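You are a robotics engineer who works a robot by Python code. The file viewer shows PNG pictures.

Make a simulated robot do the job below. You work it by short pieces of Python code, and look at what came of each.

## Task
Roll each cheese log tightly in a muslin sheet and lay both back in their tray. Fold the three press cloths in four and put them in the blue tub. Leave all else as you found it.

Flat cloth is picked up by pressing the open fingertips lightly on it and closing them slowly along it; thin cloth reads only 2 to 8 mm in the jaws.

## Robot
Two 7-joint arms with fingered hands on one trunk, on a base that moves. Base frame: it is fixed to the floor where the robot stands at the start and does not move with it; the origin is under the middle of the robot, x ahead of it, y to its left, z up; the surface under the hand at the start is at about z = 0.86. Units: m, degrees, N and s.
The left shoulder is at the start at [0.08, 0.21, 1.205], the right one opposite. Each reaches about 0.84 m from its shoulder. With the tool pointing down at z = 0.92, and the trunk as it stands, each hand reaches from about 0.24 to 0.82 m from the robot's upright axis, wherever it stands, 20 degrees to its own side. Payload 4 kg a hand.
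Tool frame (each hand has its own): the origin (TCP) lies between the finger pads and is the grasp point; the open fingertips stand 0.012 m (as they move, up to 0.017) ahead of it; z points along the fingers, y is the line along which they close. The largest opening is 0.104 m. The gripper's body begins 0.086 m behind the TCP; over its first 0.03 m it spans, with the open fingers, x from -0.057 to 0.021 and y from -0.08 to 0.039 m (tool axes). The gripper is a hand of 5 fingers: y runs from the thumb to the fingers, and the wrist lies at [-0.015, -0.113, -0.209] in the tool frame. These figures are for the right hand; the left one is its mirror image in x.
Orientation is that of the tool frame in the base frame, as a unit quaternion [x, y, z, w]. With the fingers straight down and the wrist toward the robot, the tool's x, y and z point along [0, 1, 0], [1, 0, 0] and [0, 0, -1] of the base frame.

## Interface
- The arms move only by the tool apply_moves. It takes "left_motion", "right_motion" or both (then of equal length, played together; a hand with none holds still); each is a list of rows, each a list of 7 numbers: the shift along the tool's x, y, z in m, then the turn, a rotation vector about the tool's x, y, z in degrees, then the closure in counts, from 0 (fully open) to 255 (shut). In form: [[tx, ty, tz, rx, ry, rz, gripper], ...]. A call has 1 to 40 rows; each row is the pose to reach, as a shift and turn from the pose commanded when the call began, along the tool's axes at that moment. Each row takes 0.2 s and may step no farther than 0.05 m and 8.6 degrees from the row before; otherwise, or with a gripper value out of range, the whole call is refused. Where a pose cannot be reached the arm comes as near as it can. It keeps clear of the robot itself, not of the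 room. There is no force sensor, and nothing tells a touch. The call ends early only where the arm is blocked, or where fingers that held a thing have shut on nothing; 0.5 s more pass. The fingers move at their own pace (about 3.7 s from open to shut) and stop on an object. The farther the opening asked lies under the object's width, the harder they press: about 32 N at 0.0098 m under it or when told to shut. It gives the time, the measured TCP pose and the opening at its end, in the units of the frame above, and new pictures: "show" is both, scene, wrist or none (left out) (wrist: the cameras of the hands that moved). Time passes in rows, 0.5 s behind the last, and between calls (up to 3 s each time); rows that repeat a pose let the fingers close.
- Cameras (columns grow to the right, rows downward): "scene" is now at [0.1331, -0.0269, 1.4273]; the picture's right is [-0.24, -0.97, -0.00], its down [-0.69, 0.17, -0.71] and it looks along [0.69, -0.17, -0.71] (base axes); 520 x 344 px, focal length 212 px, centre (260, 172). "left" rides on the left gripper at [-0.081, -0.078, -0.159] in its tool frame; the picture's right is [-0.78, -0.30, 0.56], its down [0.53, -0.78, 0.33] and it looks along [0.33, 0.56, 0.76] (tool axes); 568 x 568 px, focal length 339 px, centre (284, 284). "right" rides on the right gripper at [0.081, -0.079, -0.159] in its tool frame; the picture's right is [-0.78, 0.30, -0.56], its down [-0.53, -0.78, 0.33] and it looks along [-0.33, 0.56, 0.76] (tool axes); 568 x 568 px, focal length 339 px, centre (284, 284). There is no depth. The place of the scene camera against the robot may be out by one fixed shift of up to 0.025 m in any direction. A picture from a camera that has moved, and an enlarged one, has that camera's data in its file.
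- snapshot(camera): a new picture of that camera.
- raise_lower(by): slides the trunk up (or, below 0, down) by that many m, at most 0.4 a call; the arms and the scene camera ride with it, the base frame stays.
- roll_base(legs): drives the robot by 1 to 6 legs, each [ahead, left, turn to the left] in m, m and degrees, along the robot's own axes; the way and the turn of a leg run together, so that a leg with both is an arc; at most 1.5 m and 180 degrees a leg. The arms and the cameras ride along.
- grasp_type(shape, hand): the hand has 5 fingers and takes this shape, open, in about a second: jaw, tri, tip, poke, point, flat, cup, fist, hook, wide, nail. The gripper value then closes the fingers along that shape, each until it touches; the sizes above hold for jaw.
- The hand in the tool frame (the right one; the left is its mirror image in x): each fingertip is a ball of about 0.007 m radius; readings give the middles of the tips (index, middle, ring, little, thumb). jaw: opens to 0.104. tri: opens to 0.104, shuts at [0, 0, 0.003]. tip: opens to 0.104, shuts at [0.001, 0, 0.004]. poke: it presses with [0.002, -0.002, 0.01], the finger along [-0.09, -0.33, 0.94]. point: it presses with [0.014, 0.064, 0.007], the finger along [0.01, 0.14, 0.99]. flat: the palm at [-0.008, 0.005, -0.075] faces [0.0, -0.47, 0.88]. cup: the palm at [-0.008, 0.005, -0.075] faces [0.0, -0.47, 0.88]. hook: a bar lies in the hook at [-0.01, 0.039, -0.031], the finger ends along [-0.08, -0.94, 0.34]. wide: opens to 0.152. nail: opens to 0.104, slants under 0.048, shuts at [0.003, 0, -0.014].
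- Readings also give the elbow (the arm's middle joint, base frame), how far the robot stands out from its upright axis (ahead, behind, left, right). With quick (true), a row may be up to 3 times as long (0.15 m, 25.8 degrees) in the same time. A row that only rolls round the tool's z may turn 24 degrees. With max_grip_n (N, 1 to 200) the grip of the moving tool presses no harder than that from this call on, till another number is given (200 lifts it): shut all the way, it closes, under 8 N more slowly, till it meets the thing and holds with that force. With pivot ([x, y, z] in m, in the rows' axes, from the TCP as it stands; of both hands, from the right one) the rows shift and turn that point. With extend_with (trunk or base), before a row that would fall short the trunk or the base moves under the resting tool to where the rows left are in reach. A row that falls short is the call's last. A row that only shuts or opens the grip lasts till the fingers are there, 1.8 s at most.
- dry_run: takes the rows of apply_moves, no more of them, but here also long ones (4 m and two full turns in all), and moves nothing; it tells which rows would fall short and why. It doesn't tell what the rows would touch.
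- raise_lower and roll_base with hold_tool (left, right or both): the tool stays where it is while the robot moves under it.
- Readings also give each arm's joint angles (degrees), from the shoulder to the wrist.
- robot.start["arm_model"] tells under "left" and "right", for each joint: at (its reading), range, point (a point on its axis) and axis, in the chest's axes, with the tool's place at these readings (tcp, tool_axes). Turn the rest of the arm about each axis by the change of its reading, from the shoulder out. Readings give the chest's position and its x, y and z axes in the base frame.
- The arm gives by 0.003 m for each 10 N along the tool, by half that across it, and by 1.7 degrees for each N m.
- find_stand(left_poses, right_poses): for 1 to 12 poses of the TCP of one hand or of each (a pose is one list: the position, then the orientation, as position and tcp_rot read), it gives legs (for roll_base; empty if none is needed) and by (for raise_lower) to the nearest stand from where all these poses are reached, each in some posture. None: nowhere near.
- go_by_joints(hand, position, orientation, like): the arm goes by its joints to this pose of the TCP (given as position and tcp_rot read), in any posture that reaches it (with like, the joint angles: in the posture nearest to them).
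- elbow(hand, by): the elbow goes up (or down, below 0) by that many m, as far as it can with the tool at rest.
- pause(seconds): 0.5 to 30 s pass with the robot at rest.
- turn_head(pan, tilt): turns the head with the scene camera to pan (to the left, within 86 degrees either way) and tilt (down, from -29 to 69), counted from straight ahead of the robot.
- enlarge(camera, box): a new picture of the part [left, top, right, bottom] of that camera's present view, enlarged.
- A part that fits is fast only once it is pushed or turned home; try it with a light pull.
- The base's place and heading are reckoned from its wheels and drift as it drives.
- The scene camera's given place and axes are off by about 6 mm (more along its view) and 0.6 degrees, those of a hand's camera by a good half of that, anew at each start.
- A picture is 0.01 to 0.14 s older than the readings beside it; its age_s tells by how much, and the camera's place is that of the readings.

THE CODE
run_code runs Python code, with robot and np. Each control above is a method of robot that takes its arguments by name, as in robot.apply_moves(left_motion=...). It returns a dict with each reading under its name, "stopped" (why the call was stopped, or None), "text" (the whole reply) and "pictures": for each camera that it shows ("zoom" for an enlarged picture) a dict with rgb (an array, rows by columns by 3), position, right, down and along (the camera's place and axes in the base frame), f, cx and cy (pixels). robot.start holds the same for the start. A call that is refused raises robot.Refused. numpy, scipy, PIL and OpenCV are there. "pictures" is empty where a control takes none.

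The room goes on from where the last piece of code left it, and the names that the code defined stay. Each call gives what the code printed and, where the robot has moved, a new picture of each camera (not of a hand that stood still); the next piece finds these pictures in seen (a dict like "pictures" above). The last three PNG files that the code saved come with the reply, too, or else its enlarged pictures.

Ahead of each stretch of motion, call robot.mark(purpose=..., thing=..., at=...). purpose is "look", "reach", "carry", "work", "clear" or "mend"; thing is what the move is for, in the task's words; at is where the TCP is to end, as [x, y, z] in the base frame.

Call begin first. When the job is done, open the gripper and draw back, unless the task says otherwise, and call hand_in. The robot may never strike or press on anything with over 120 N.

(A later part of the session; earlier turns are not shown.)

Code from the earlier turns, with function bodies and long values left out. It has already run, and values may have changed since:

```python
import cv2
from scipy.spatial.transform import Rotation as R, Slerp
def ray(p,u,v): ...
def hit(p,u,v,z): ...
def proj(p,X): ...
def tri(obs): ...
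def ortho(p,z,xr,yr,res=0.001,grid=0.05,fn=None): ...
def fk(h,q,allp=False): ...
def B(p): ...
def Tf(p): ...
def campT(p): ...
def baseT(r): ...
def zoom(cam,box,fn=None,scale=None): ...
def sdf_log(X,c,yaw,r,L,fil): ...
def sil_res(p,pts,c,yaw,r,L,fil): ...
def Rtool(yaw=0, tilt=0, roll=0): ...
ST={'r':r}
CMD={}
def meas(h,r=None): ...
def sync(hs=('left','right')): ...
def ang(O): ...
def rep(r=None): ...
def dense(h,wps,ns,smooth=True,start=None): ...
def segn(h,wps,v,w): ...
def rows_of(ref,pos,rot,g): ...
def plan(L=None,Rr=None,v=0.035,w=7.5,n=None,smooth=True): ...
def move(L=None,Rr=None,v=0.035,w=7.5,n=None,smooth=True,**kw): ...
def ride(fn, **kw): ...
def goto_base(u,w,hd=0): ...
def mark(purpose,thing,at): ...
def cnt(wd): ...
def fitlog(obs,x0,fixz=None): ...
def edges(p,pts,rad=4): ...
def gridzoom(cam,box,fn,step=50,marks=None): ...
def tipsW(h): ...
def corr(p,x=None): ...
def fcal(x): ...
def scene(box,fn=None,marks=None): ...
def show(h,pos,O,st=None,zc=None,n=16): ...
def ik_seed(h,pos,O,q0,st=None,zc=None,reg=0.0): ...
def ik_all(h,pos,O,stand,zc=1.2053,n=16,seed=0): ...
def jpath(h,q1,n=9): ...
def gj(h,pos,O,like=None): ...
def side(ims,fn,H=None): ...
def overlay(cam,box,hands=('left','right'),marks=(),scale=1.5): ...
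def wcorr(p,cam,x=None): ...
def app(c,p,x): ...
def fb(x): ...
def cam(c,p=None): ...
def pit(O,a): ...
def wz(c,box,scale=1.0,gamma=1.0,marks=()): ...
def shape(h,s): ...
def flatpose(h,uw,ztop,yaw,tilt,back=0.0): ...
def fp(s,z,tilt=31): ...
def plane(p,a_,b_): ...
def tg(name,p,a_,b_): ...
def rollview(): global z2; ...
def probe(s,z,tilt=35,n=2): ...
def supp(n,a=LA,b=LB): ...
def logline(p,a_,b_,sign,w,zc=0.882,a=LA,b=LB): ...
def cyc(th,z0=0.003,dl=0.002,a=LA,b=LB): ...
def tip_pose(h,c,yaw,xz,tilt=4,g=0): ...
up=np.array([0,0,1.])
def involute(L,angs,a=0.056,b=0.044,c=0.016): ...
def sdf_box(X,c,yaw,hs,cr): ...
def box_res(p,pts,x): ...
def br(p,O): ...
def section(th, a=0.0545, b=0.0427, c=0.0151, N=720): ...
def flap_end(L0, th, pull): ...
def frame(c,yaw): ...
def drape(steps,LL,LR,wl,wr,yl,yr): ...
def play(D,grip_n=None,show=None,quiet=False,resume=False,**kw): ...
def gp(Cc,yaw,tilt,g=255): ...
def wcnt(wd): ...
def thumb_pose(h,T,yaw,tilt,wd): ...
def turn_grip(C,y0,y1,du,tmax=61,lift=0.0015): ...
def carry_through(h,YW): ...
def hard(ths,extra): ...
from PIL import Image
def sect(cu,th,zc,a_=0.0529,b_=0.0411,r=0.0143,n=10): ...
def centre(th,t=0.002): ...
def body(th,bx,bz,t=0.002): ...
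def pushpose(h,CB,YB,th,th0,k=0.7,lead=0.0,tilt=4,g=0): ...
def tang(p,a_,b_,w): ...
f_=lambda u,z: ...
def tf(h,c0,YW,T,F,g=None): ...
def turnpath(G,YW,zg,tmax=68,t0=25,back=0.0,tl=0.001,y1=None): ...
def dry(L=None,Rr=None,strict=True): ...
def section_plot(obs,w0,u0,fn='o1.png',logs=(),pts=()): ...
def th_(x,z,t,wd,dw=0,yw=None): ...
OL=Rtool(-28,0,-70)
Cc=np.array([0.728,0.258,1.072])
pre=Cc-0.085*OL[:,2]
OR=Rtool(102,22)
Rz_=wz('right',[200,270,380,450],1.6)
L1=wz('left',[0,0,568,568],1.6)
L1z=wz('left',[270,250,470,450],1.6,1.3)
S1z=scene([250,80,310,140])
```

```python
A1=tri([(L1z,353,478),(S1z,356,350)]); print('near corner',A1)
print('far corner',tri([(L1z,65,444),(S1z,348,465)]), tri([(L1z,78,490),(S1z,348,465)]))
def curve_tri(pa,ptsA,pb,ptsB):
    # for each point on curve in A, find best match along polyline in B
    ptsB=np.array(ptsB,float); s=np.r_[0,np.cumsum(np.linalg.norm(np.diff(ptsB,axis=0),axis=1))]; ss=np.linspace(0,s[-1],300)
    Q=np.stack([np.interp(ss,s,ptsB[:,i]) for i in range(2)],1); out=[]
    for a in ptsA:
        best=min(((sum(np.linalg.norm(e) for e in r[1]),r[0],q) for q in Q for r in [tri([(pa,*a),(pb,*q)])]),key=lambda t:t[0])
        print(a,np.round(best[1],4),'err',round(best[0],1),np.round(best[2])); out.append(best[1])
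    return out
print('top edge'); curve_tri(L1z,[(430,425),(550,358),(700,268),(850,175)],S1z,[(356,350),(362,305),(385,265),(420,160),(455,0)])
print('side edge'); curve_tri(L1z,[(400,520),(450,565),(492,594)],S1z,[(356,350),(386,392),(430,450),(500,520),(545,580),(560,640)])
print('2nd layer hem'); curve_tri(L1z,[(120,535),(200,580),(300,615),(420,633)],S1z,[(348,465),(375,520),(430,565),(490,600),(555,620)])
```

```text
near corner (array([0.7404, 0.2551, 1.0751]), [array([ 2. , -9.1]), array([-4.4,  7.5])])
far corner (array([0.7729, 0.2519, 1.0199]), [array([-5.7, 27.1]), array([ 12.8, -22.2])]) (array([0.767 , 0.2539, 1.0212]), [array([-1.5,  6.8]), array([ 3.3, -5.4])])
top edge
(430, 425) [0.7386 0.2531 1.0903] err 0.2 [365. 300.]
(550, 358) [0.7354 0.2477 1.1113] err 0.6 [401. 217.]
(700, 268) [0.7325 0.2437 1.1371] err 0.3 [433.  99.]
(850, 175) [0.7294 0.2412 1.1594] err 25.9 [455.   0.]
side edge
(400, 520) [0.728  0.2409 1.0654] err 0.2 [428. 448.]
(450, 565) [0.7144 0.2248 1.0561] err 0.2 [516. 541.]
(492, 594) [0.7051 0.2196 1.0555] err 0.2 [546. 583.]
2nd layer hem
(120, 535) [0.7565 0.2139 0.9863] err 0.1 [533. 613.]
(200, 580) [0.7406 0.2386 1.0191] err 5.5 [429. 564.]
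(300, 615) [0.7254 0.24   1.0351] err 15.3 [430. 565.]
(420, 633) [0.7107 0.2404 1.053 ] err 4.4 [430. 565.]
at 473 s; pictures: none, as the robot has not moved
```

```python
OL=Rtool(-27,0,-78); tip=np.array([0.741,0.256,1.075])
PL=tip-0.011*OL[:,1]+0.015*OL[:,2]+up*0.010; print(PL)
mark('reach','white press cloth (second corner)',PL)
move(L=[(PL-0.04*OL[:,2],OL,wcnt(0.026)),(PL,OL,wcnt(0.026))],n=[3,4])
L2z=wz('left',[220,250,420,450],1.4,1.2); S2z=scene([240,70,310,140]); side([L2z['rgb'],S2z['rgb']],'a.png',700)
```

```text
[0.7245 0.2479 1.0819]
t=474.9 stopped: None base [0.3012 0.2609 1.    ] chest z 1.205
  left [0.7242 0.2483 1.0827] ytr [-27.8   0.7 -77.9] err mm [-0.3  0.4  0.8] w 0.0272 elbow [0.49 0.65 1.  ] q [ 52  48 -73 101 109 -53  26]
  right [0.7352 0.2094 1.2897] ytr [102.1  22.   -0.2] err mm [ 0.2 -0.6 -0.3] w 0.0014 elbow [ 0.65 -0.08  1.2 ] q [  25   92  -33   71  119 -102  -34]
at 475 s; pictures: scene, left, a.png
```

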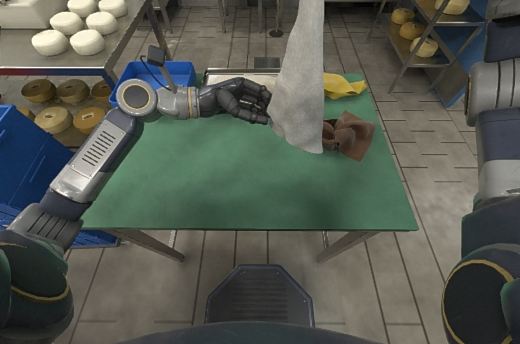

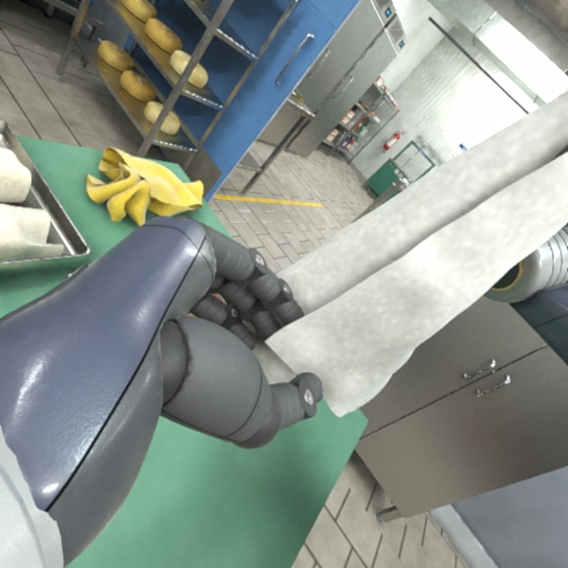

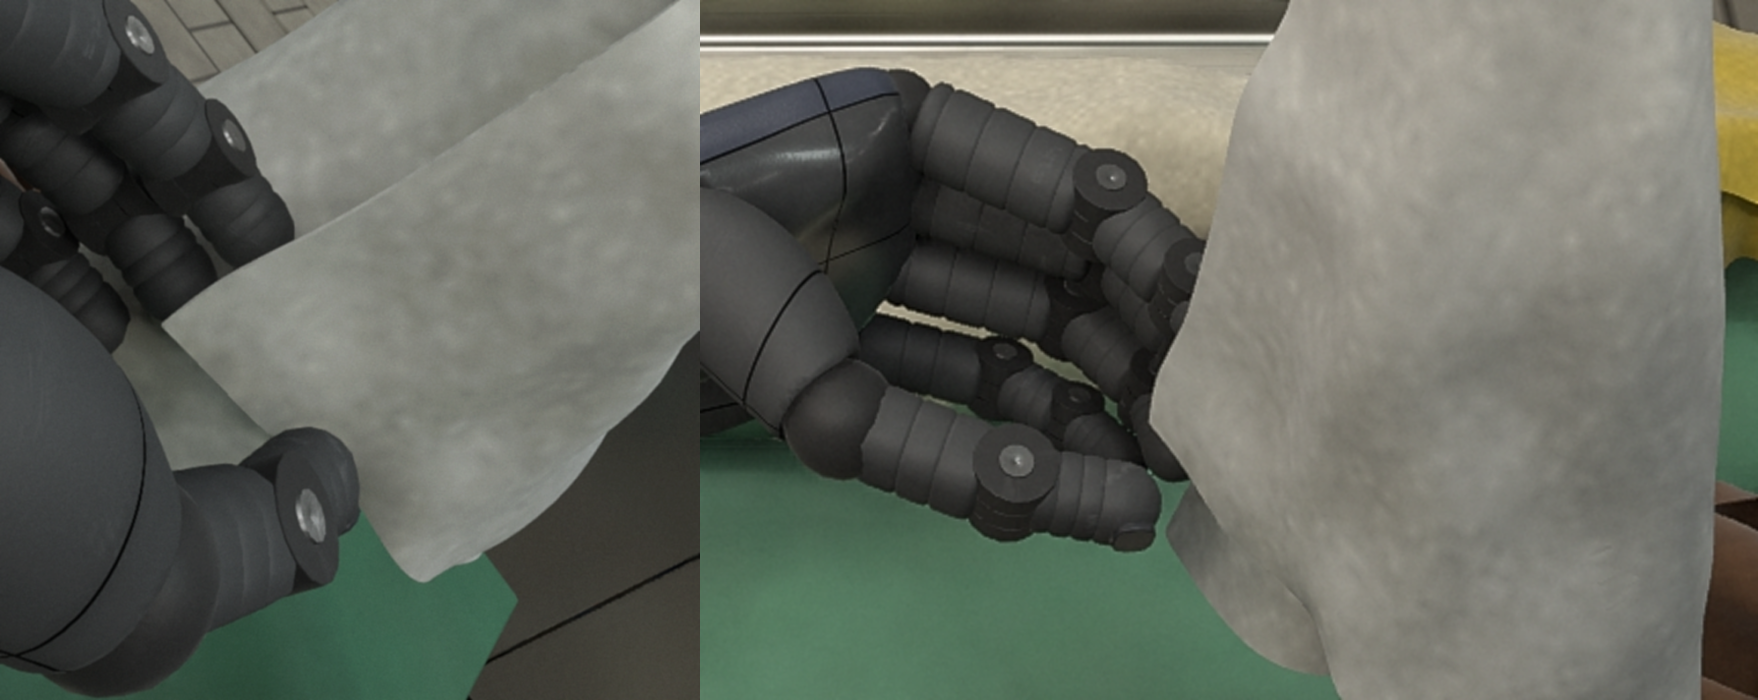

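```python
sl=L2z['rgb'].shape[0]/700; ss=688/700
def tool(h,X):
    p,O=meas(h); return O.T@(np.array(X)-p)
X=tri([(L2z,162*sl,323*sl),(S2z,(1150-700)*ss,420*ss)]); print(X,tool('left',X[0]))
pts=curve_tri(L2z,[(230*sl,274*sl),(300*sl,236*sl),(400*sl,180*sl)],S2z,[((x-700)*ss,y*ss) for x,y in [(1150,420),(1155,385),(1185,330),(1205,260),(1225,170)]])
for q in pts: print(tool('left',q))
print(ST['r']['left_fingertips'])
```

```text
(array([0.7366, 0.2519, 1.0741]), [array([  3.2, -11. ]), array([-3.3,  7.1])]) [ 0.0103  0.0094 -0.0069]
(261.2142857142857, 311.18571428571425) [0.7351 0.2505 1.0875] err 0.5 [448. 377.]
(340.7142857142857, 268.0285714285714) [0.7332 0.2467 1.0993] err 0.3 [469. 338.]
(454.2857142857143, 204.42857142857142) [0.7308 0.2434 1.1166] err 0.5 [490. 277.]
[-0.0032  0.0087 -0.0077]
[-0.0157  0.0088 -0.0061]
[-0.0334  0.0082 -0.0058]
[[-0.0063, 0.0203, 0.0041], [0.0111, 0.0204, 0.0039], [0.0265, 0.0195, -0.0001], [0.0417, 0.0233, -0.013], [0.0002, -0.0213, 0.0033]]
at 475 s; pictures: none, as the robot has not moved
```

```python
PL2=PL+0.005*OL[:,2]+0.003*OL[:,1]+up*0.001
mark('reach','white press cloth (second corner)',PL2)
move(L=[(PL2,OL,wcnt(0.02)),(PL2,OL,255)],n=[2,1],grip_n=25)
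L3z=wz('left',[220,250,420,450],1.4,1.2); S3z=scene([240,70,310,140]); side([L3z['rgb'],S3z['rgb']],'a.png',700)
```

```text
t=477.8 stopped: None base [0.3012 0.2609 1.    ] chest z 1.205
  left [0.725  0.2424 1.0825] ytr [-27.8   0.7 -77.9] err mm [0.  0.2 0.7] w 0.0000 elbow [0.5  0.65 1.  ] q [ 50  48 -73 101 109 -52  27]
  right [0.7352 0.2095 1.2895] ytr [102.1  22.   -0.2] err mm [ 0.2 -0.5 -0.5] w 0.0014 elbow [ 0.65 -0.08  1.2 ] q [  25   92  -33   71  119 -102  -34]
at 478 s; pictures: scene, left, a.png
```

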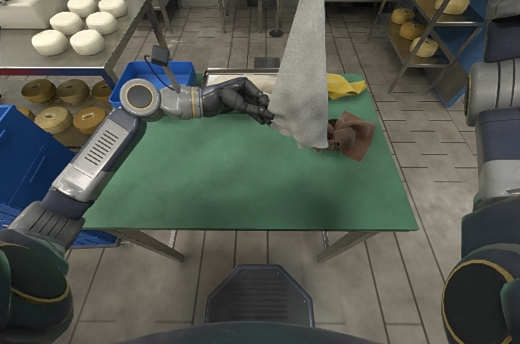

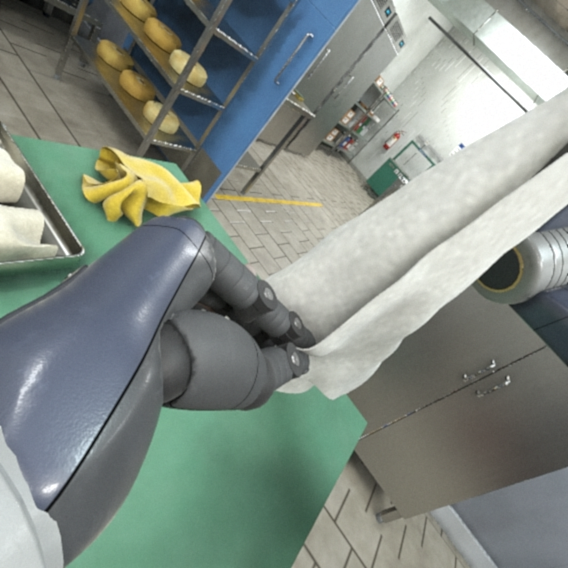

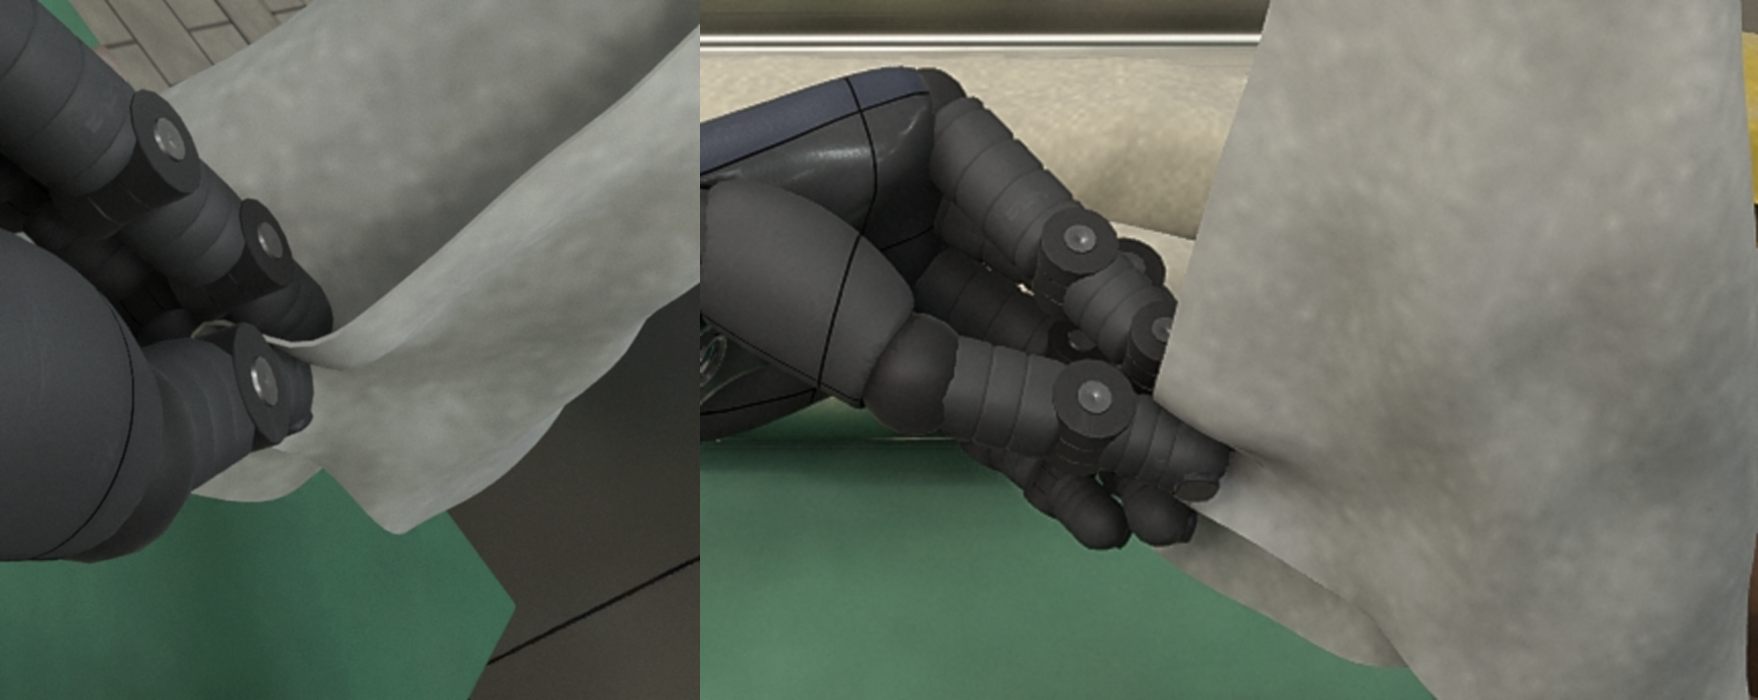

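```python
def spread_path(cEnd,dEnd,OLend,ORend,k=4):
    pL,OL0=CMD['left']; pR,OR0=CMD['right']; c0=(pL+pR)/2; v0=pL-pR; d0=np.linalg.norm(v0); v0=v0/d0; v1=np.array([0,1.,0])
    om=np.arccos(v0@v1); SL=Slerp([0,1],R.from_matrix([OL0,OLend])); SR=Slerp([0,1],R.from_matrix([OR0,ORend])); Lw=[];Rw=[]
    for s in np.linspace(0,1,k+1)[1:]:
        v=(np.sin((1-s)*om)*v0+np.sin(s*om)*v1)/np.sin(om); d=d0+(dEnd-d0)*s-0.008*np.sin(np.pi*s); c=c0+(np.array(cEnd)-c0)*s
        Lw.append((c+v*d/2,SL(s).as_matrix(),255)); Rw.append((c-v*d/2,SR(s).as_matrix(),255))
    return Lw,Rw
Lw,Rw=spread_path([0.75,0.33,1.16],0.212,Rtool(0,5,-22),Rtool(0,5,5))
dry(Lw,Rw)
mark('work','white press cloth (spread)',Lw[-1][0])
move(Lw,Rw,n=[4,4,4,4])
S4=scene([130,20,370,200],'a.png')
```

```text
every row is in reach
t=482.1 stopped: None base [0.3012 0.2609 0.9   ] chest z 1.206
  left [0.7499 0.4371 1.1604] ytr [  0.2   4.8 -22.1] err mm [-0.1  1.1  0.4] w 0.0000 elbow [0.46 0.76 1.23] q [ 69  96 -60 117  88 -72  60]
  right [0.7505 0.2238 1.1602] ytr [-0.1  5.2  4.8] err mm [ 0.5 -0.2  0.2] w 0.0012 elbow [ 0.63 -0.1   1.29] q [ 29 108 -66 110  73 -97  83]
at 482 s; pictures: scene, right, left, a.png
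```

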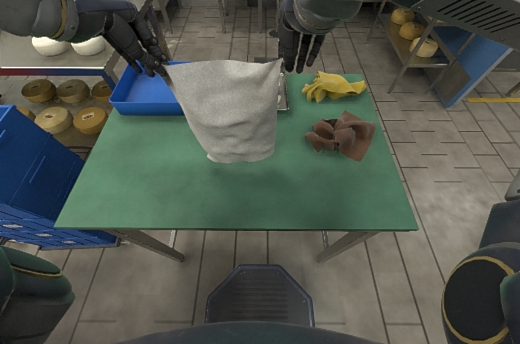

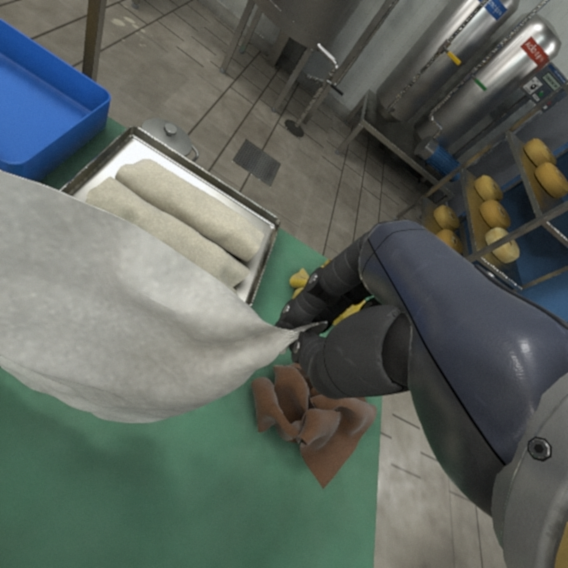

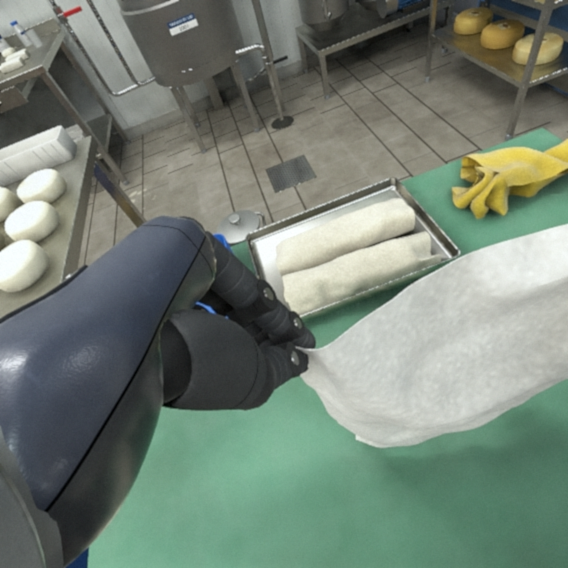

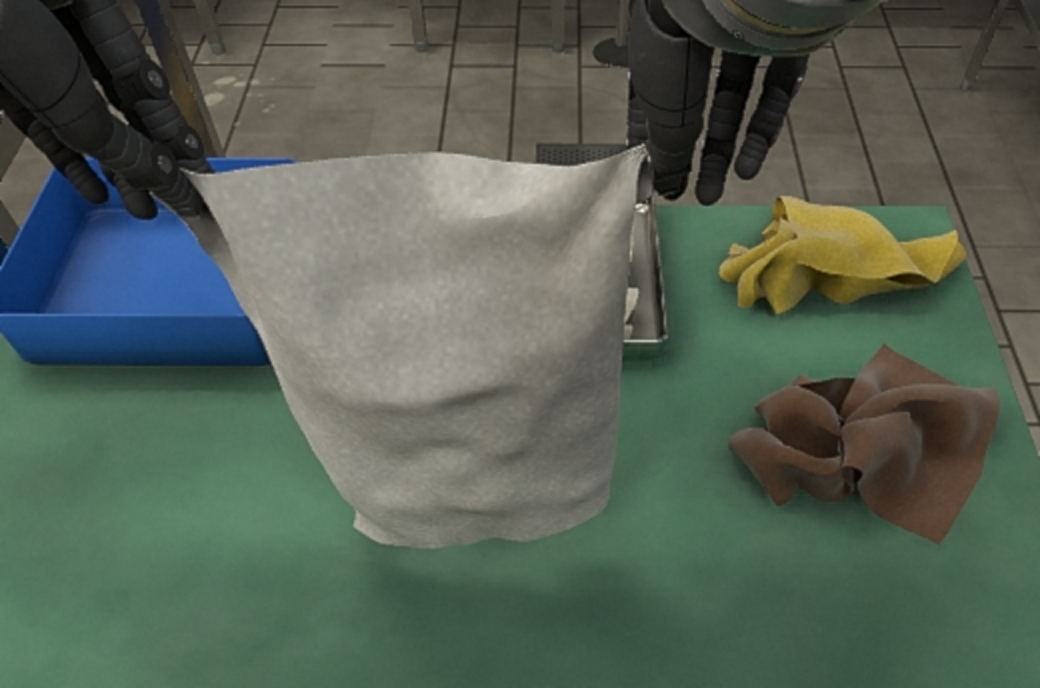

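```python
L4=wz('left',[268,200,568,500],1.6,1.3); R4=wz('right',[0,150,340,490],1.6,1.3)
Image.fromarray(L4['rgb']).save('a.png'); Image.fromarray(R4['rgb']).save('b.png'); print(L4['position'],R4['position'])
```

```text
[0.6636 0.422  1.3266] [0.6545 0.2949 1.3161]
at 484 s; pictures: a.png, b.png
```

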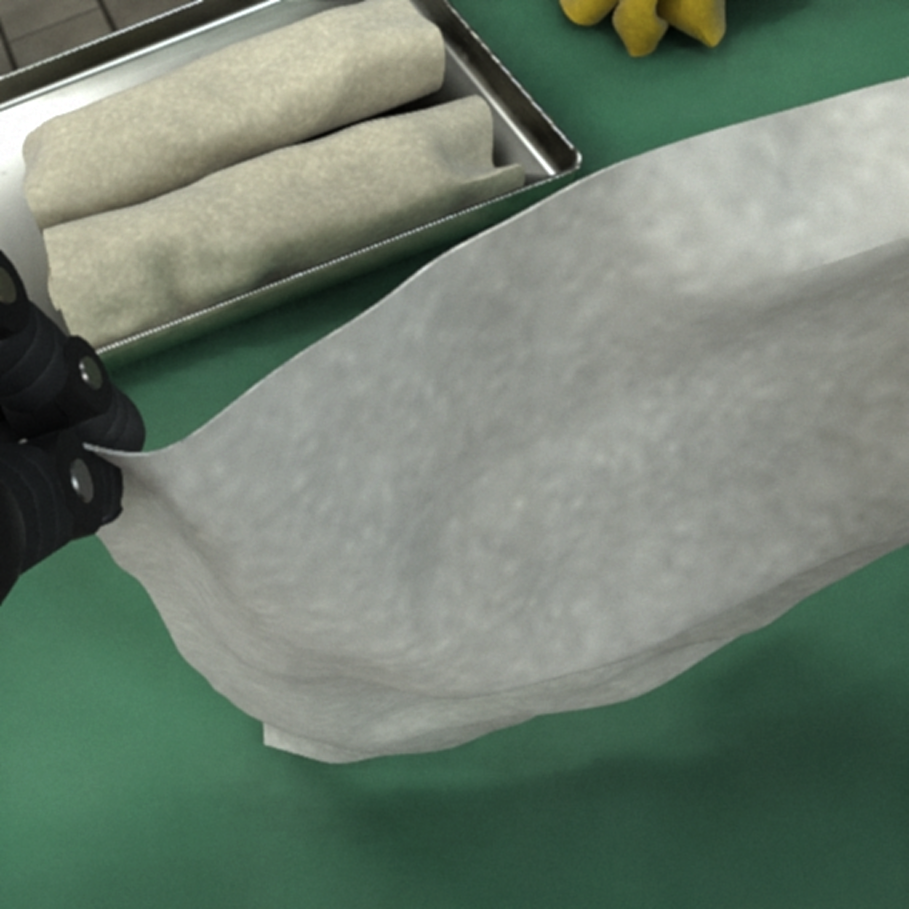

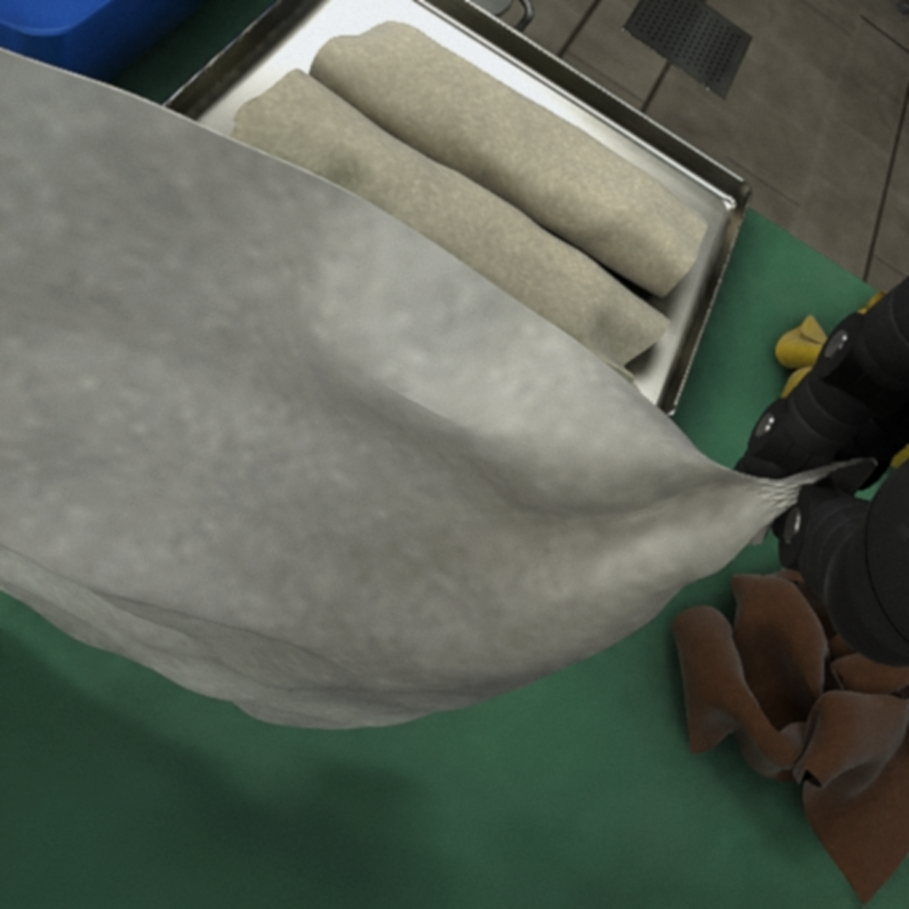

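```python
print('BL',tri([(L4,264,743),(S4,353,526)]))
print('top'); T=curve_tri(S4,[(215,173),(260,166),(320,161),(380,155),(440,152),(500,158),(560,164)],L4,[(85,445),(140,453),(185,440),(290,360),(380,300),(435,260),(510,220),(590,175),(700,133),(800,105),(909,76)])
print('top R'); T2=curve_tri(S4,[(320,161),(380,155),(440,152),(500,158),(560,164),(600,160)],R4,[(0,48),(130,95),(230,137),(330,182),(430,240),(550,325),(640,392),(700,452),(745,475),(800,478)])
print('bottom'); T3=curve_tri(S4,[(385,544),(440,547),(500,538),(540,539)],L4,[(264,743),(330,763),(440,750),(540,715),(630,700),(700,660),(770,622),(830,585),(909,545)])
```

```text
BL (array([0.7475, 0.4219, 0.8853]), [array([ 3.6, -5.2]), array([-2.8,  1.5])])
top
(215, 173) [0.7375 0.4147 1.1769] err 0.0 [204. 425.]
(260, 166) [0.7441 0.3968 1.1759] err 0.1 [295. 357.]
(320, 161) [0.7526 0.3726 1.173 ] err 0.5 [412. 277.]
(380, 155) [0.758  0.3465 1.1728] err 0.2 [543. 202.]
(440, 152) [0.7602 0.3197 1.1731] err 0.0 [686. 138.]
(500, 158) [0.7595 0.2928 1.171 ] err 0.0 [837.  95.]
(560, 164) [0.768  0.2674 1.1596] err 25.4 [909.  76.]
top R
(320, 161) [0.7494 0.3716 1.1751] err 0.1 [38. 62.]
(380, 155) [0.7563 0.3461 1.1738] err 0.2 [224. 135.]
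(440, 152) [0.7591 0.3195 1.1737] err 0.1 [379. 210.]
(500, 158) [0.7593 0.2928 1.1711] err 0.3 [508. 295.]
(560, 164) [0.756  0.2657 1.1707] err 0.3 [625. 381.]
(600, 160) [0.7439 0.2484 1.1805] err 0.9 [703. 454.]
bottom
(385, 544) [0.7298 0.3927 0.8908] err 0.5 [359. 760.]
(440, 547) [0.7234 0.3508 0.898 ] err 0.2 [477. 737.]
(500, 538) [0.7166 0.3057 0.9215] err 0.1 [621. 701.]
(540, 539) [0.7209 0.2782 0.9145] err 0.6 [687. 668.]
at 484 s; pictures: none, as the robot has not moved
```

```python
def two(u,z,d,wc=0.33,tl=0,rl=-22,rr=5,g=255,du=0,dz=0):
    return (np.array([u+du/2,wc+d/2,z+dz/2]),Rtool(0,tl,rl),g),(np.array([u-du/2,wc-d/2,z-dz/2]),Rtool(0,tl,rr),g)
W=[two(0.86,1.165,0.218),two(0.885,1.145,0.219,tl=-5),two(0.825,1.112,0.219,tl=-5),two(0.755,1.06,0.219,tl=0)]
Lw=[a for a,b in W];Rw=[b for a,b in W]
W2=[two(0.68,0.995,0.219,tl=0),two(0.78,0.96,0.219,tl=-15),two(0.85,0.885,0.219,tl=-25)]
dry(Lw+[a for a,b in W2],Rw+[b for a,b in W2])
mark('work','white press cloth (lay and fold)',Lw[-1][0])
move(Lw,Rw,n=[6,3,4,5])
S5=scene([150,60,350,200],'a.png')
```

```text
every row is in reach
t=488.4 stopped: None base [0.3012 0.2609 0.9   ] chest z 1.206
  left [0.7544 0.4397 1.0611] ytr [  0.1   0.1 -22.2] err mm [-0.6  0.2  1.1] w 0.0000 elbow [0.46 0.76 1.17] q [ 70  84 -76 119  76 -65  56]
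  right [0.7546 0.2199 1.0592] ytr [0.  0.  4.9] err mm [-0.4 -0.6 -0.8] w 0.0010 elbow [ 0.63 -0.11  1.23] q [ 30  96 -80 114  63 -89  85]
at 488 s; pictures: scene, right, left, a.png
```

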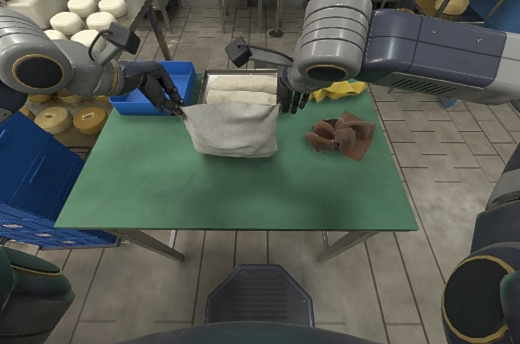

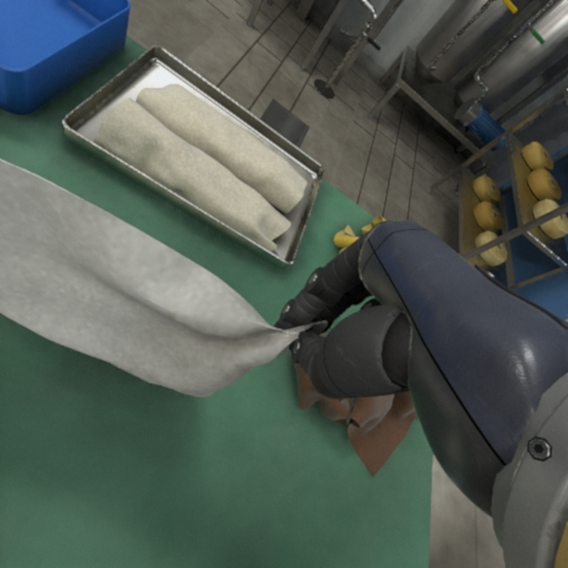

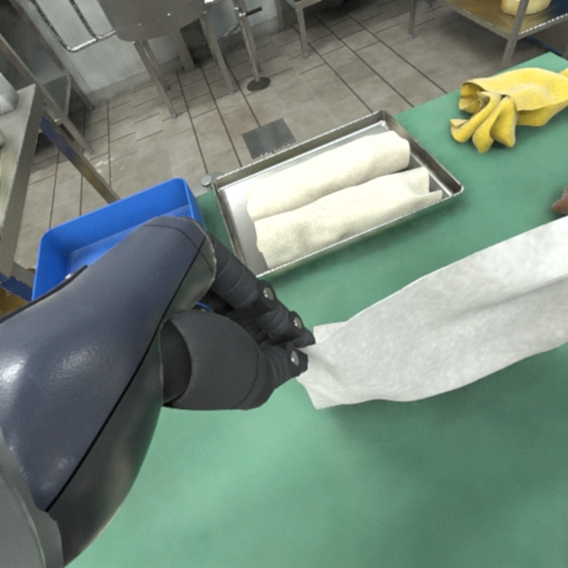

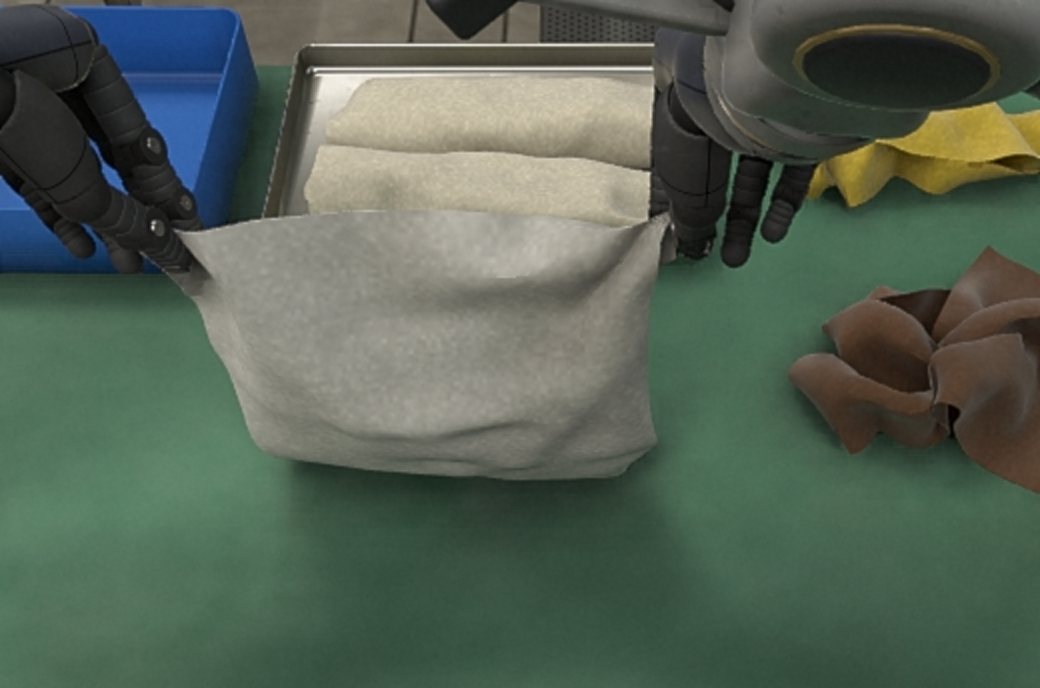

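```python
print(hit(cam('left'),313,327,0.862))
W=[two(0.70,1.01,0.221,tl=2),two(0.655,0.965,0.221,tl=2)]
Lw=[a for a,b in W];Rw=[b for a,b in W]
dry(Lw,Rw)
mark('work','white press cloth (lay and fold)',Lw[-1][0])
move(Lw,Rw,n=[4,4])
S6=scene([150,80,350,220],'a.png')
```

```text
[0.8561 0.4215 0.862 ]
every row is in reach
t=491.1 stopped: None base [0.3012 0.2609 0.9   ] chest z 1.202
  left [0.6543 0.4408 0.9655] ytr [  0.3   1.8 -22.2] err mm [-0.7  0.3  0.5] w 0.0000 elbow [0.33 0.75 1.1 ] q [  94   70 -102  139   52  -56   57]
  right [0.6543 0.2196 0.9649] ytr [0.2 1.9 4.8] err mm [-0.7  0.1 -0.1] w 0.0010 elbow [ 0.65 -0.09  1.19] q [ 25  87 -99 133  44 -94 110]
at 491 s; pictures: scene, right, left, a.png
```

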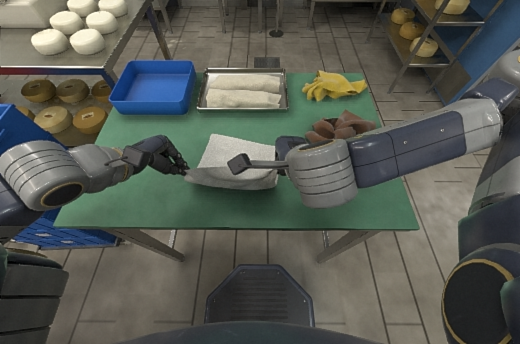

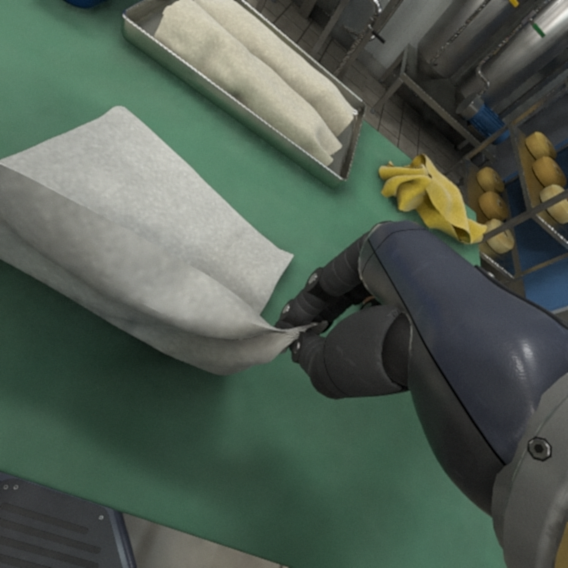

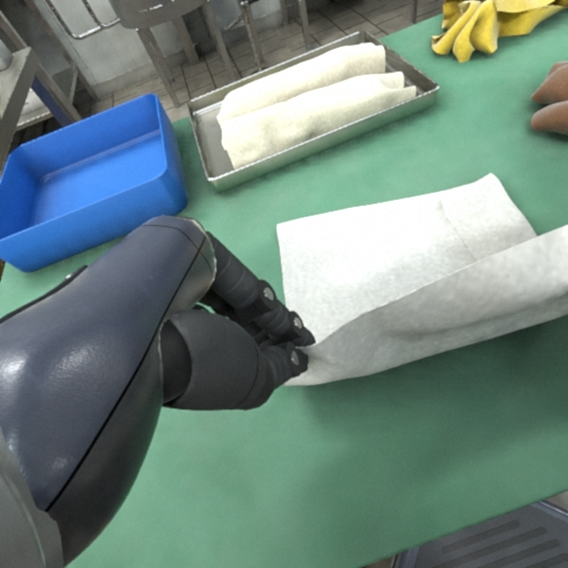

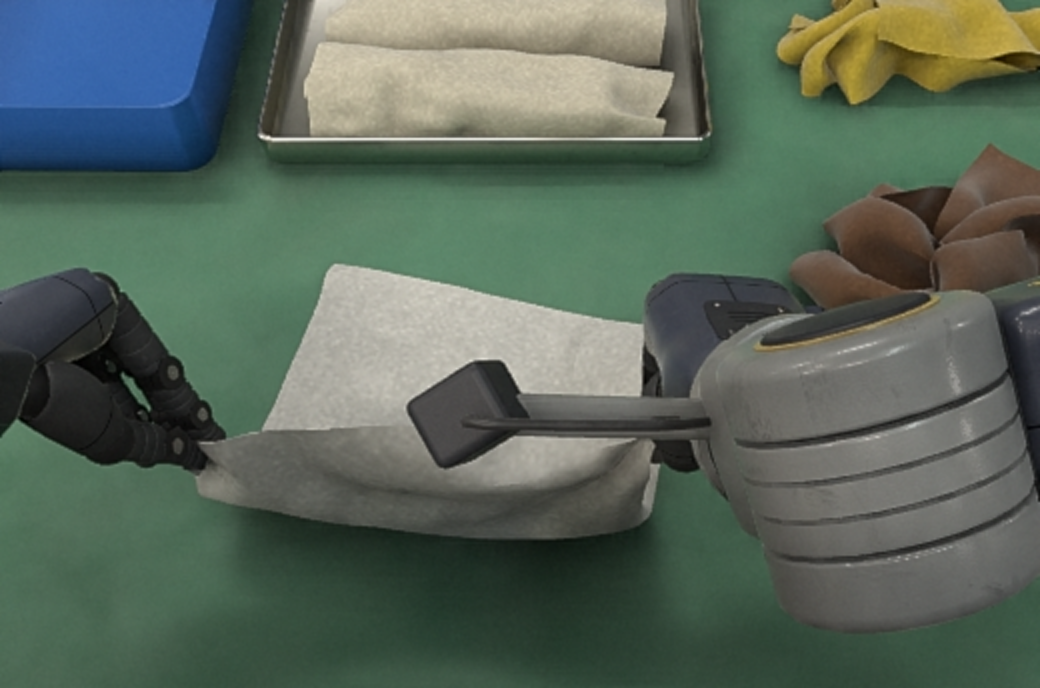

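```python
L6=wz('left',[250,140,568,458],1.6,1.5); R6=wz('right',[0,80,340,420],1.6,1.2)
Image.fromarray(L6['rgb']).save('a.png'); Image.fromarray(R6['rgb']).save('b.png')
pl6=cam('left'); pr6=cam('right')
print(tri([(pl6,277,225),(pr6,118,106),(S6,331,265)])); print(tri([(pl6,492,173),(pr6,294,255)]))
```

```text
(array([0.8512, 0.4229, 0.8602]), [array([-0.5,  0.2]), array([ 1.9, -1.4]), array([-0.1,  3.4])])
(array([0.8033, 0.2013, 0.8694]), [array([-0. , -0.3]), array([-0.2,  0.2])])
at 491 s; pictures: a.png, b.png
```

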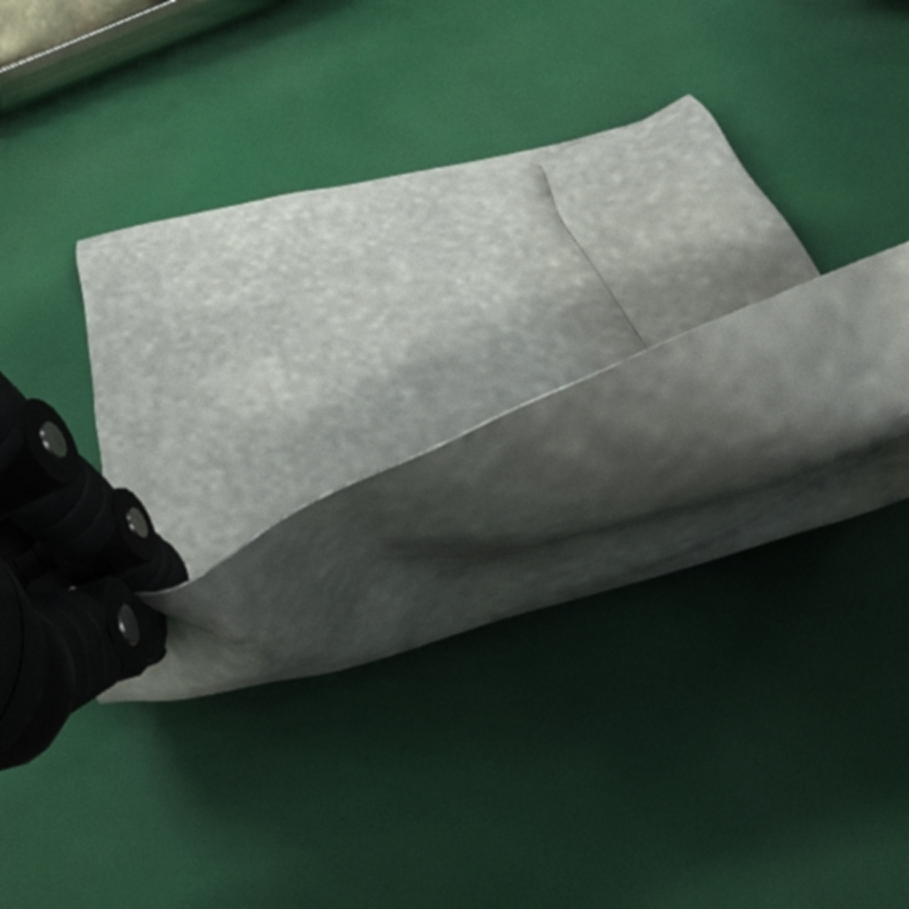

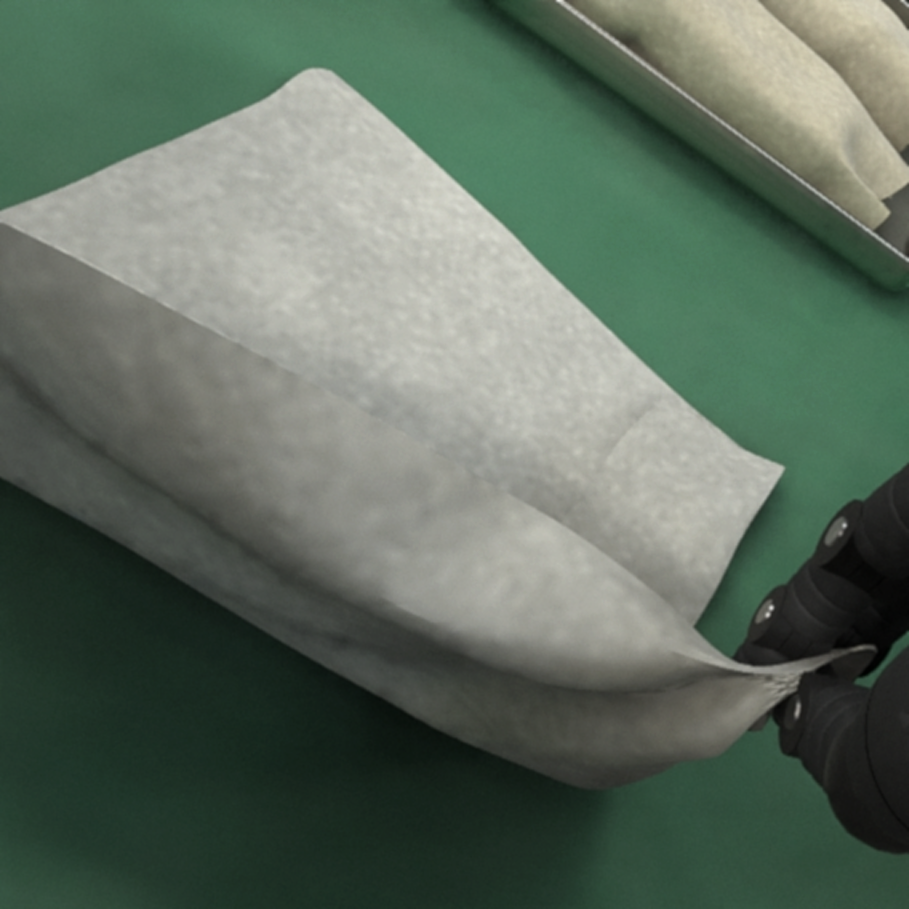

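```python
a=wz('left',[420,160,550,290],1.3,2.2); b=wz('right',[200,210,330,340],1.3,1.6); c=wz('right',[240,290,340,390],1.3,0.9)
def enh(im):
    g=im.astype(np.float32); bl=cv2.GaussianBlur(g,(0,0),12); return np.clip(bl+2.2*(g-bl),0,255).astype(np.uint8)
side([enh(a['rgb']),enh(b['rgb'])],'a.png'); Image.fromarray(enh(c['rgb'])).save('b.png')
print(hit(L6,540,165,0.863),hit(L6,565,230,0.863),hit(L6,645,345,0.863),hit(L6,820,275,0.866))
print(hit(R6,655,408,0.863),hit(R6,612,455,0.863),hit(R6,695,625,0.866))
print(tri([(L6,540,165),(R6,655,408)]))
```

```text
[0.8023 0.2572 0.863 ] [0.7716 0.2656 0.863 ] [0.7197 0.2695 0.863 ] [0.7197 0.2138 0.866 ]
[0.7979 0.2563 0.863 ] [0.768  0.2621 0.863 ] [0.7227 0.2103 0.866 ]
(array([0.8034, 0.2556, 0.8591]), [array([1.1, 4.5]), array([ 2.6, -3.5])])
at 491 s; pictures: a.png, b.png
```

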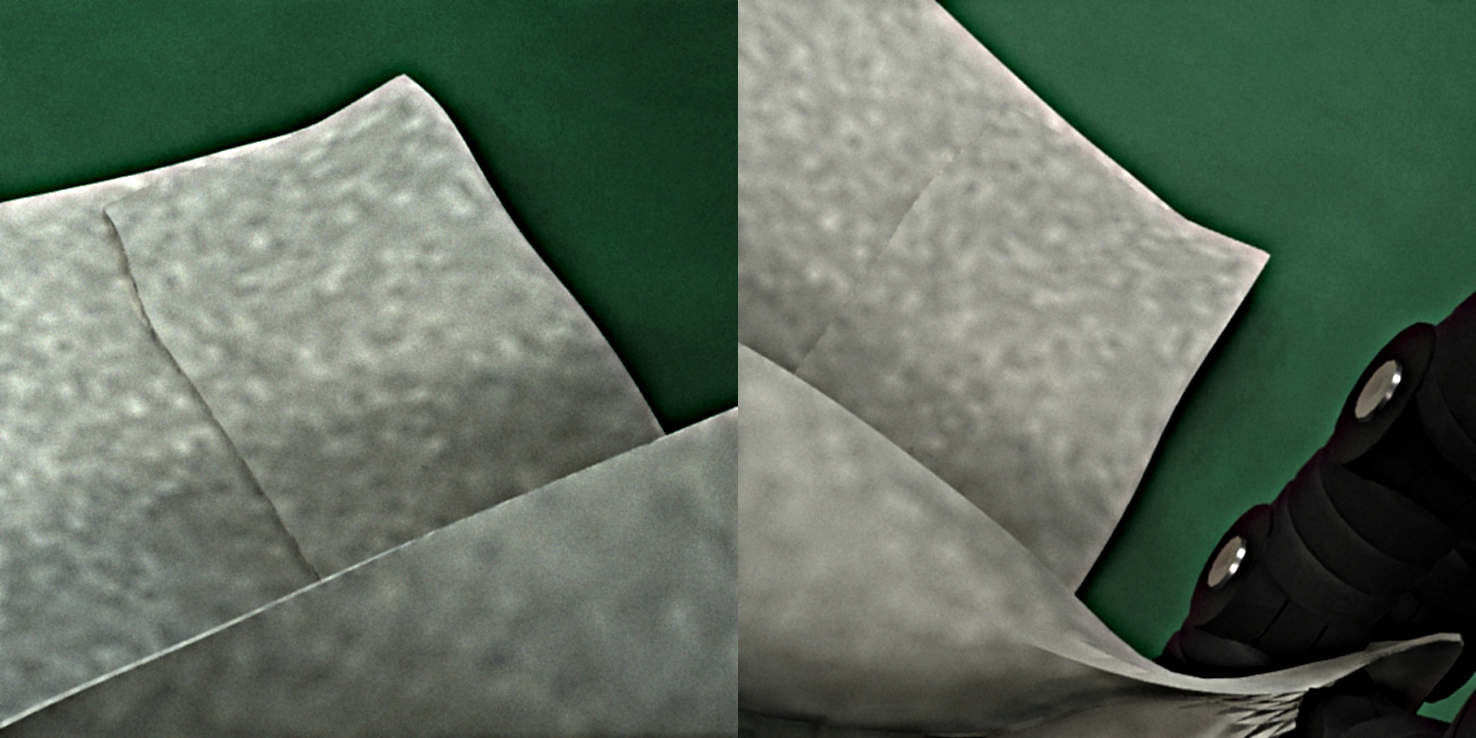

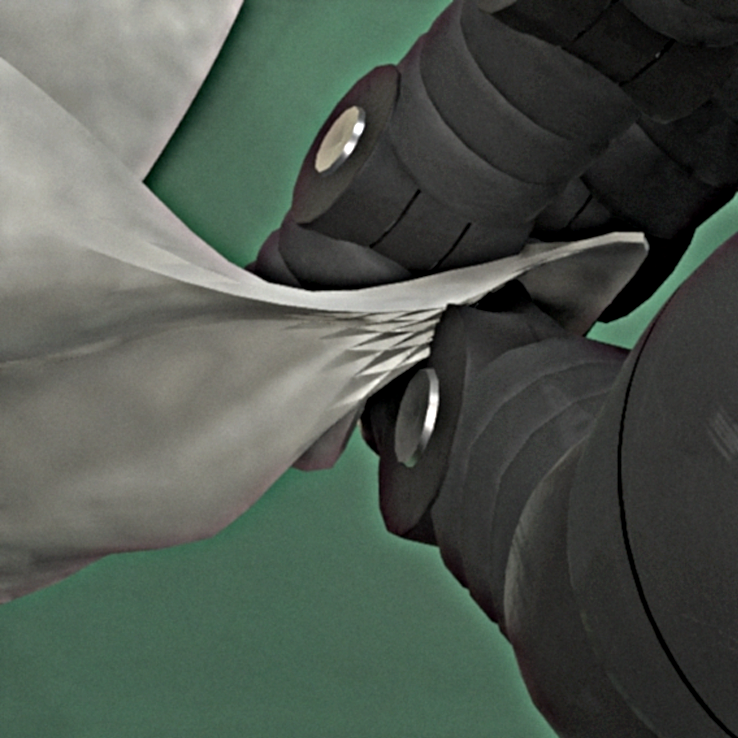

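```python
a=wz('left',[430,150,525,245],1.5,2.0); b=wz('right',[225,210,320,305],1.5,1.5)
side([a['rgb'],b['rgb']],'a.png')
def tool_hit(h,p,u,v,y=0.0):
    P,O=meas(h); o,d=ray(p,u,v); o=O.T@(o-P); d=O.T@d; return o+d*(y-o[1])/d[1]
for uv in [(643,238),(640,262),(590,330),(530,262),(440,292),(330,298),(240,270),(330,468),(360,405)]:
    print(uv,tool_hit('right',c,*uv,0.0),tool_hit('right',c,*uv,0.006))
print(ST['r']['right_fingertips'])
s=scene([255,150,305,200],'b.png')
```

```text
(643, 238) [ 0.0057  0.     -0.0429] [-0.0001  0.006  -0.0344]
(640, 262) [ 0.0038  0.     -0.0405] [-0.0022  0.006  -0.0318]
(590, 330) [-0.0006  0.     -0.0304] [-0.0069  0.006  -0.0209]
(530, 262) [ 0.0072  0.     -0.0333] [ 0.0015  0.006  -0.024 ]
(440, 292) [ 0.0076  0.     -0.0238] [ 0.002   0.006  -0.0138]
(330, 298) [ 0.0109  0.     -0.0149] [ 0.0055  0.006  -0.0042]
(240, 270) [ 0.0166  0.     -0.0113] [ 0.0116  0.006  -0.0003]
(330, 468) [-0.006   0.      0.0084] [-0.0127  0.006   0.0208]
(360, 405) [-0.0003  0.     -0.0035] [-0.0065  0.006   0.008 ]
[[0.0045, 0.0042, 0.0019], [-0.0118, 0.013, 0.0051], [-0.0279, 0.003, 0.0016], [-0.0415, 0.0062, -0.0124], [-0.0074, 0.0066, -0.0036]]
at 491 s; pictures: a.png, b.png
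```

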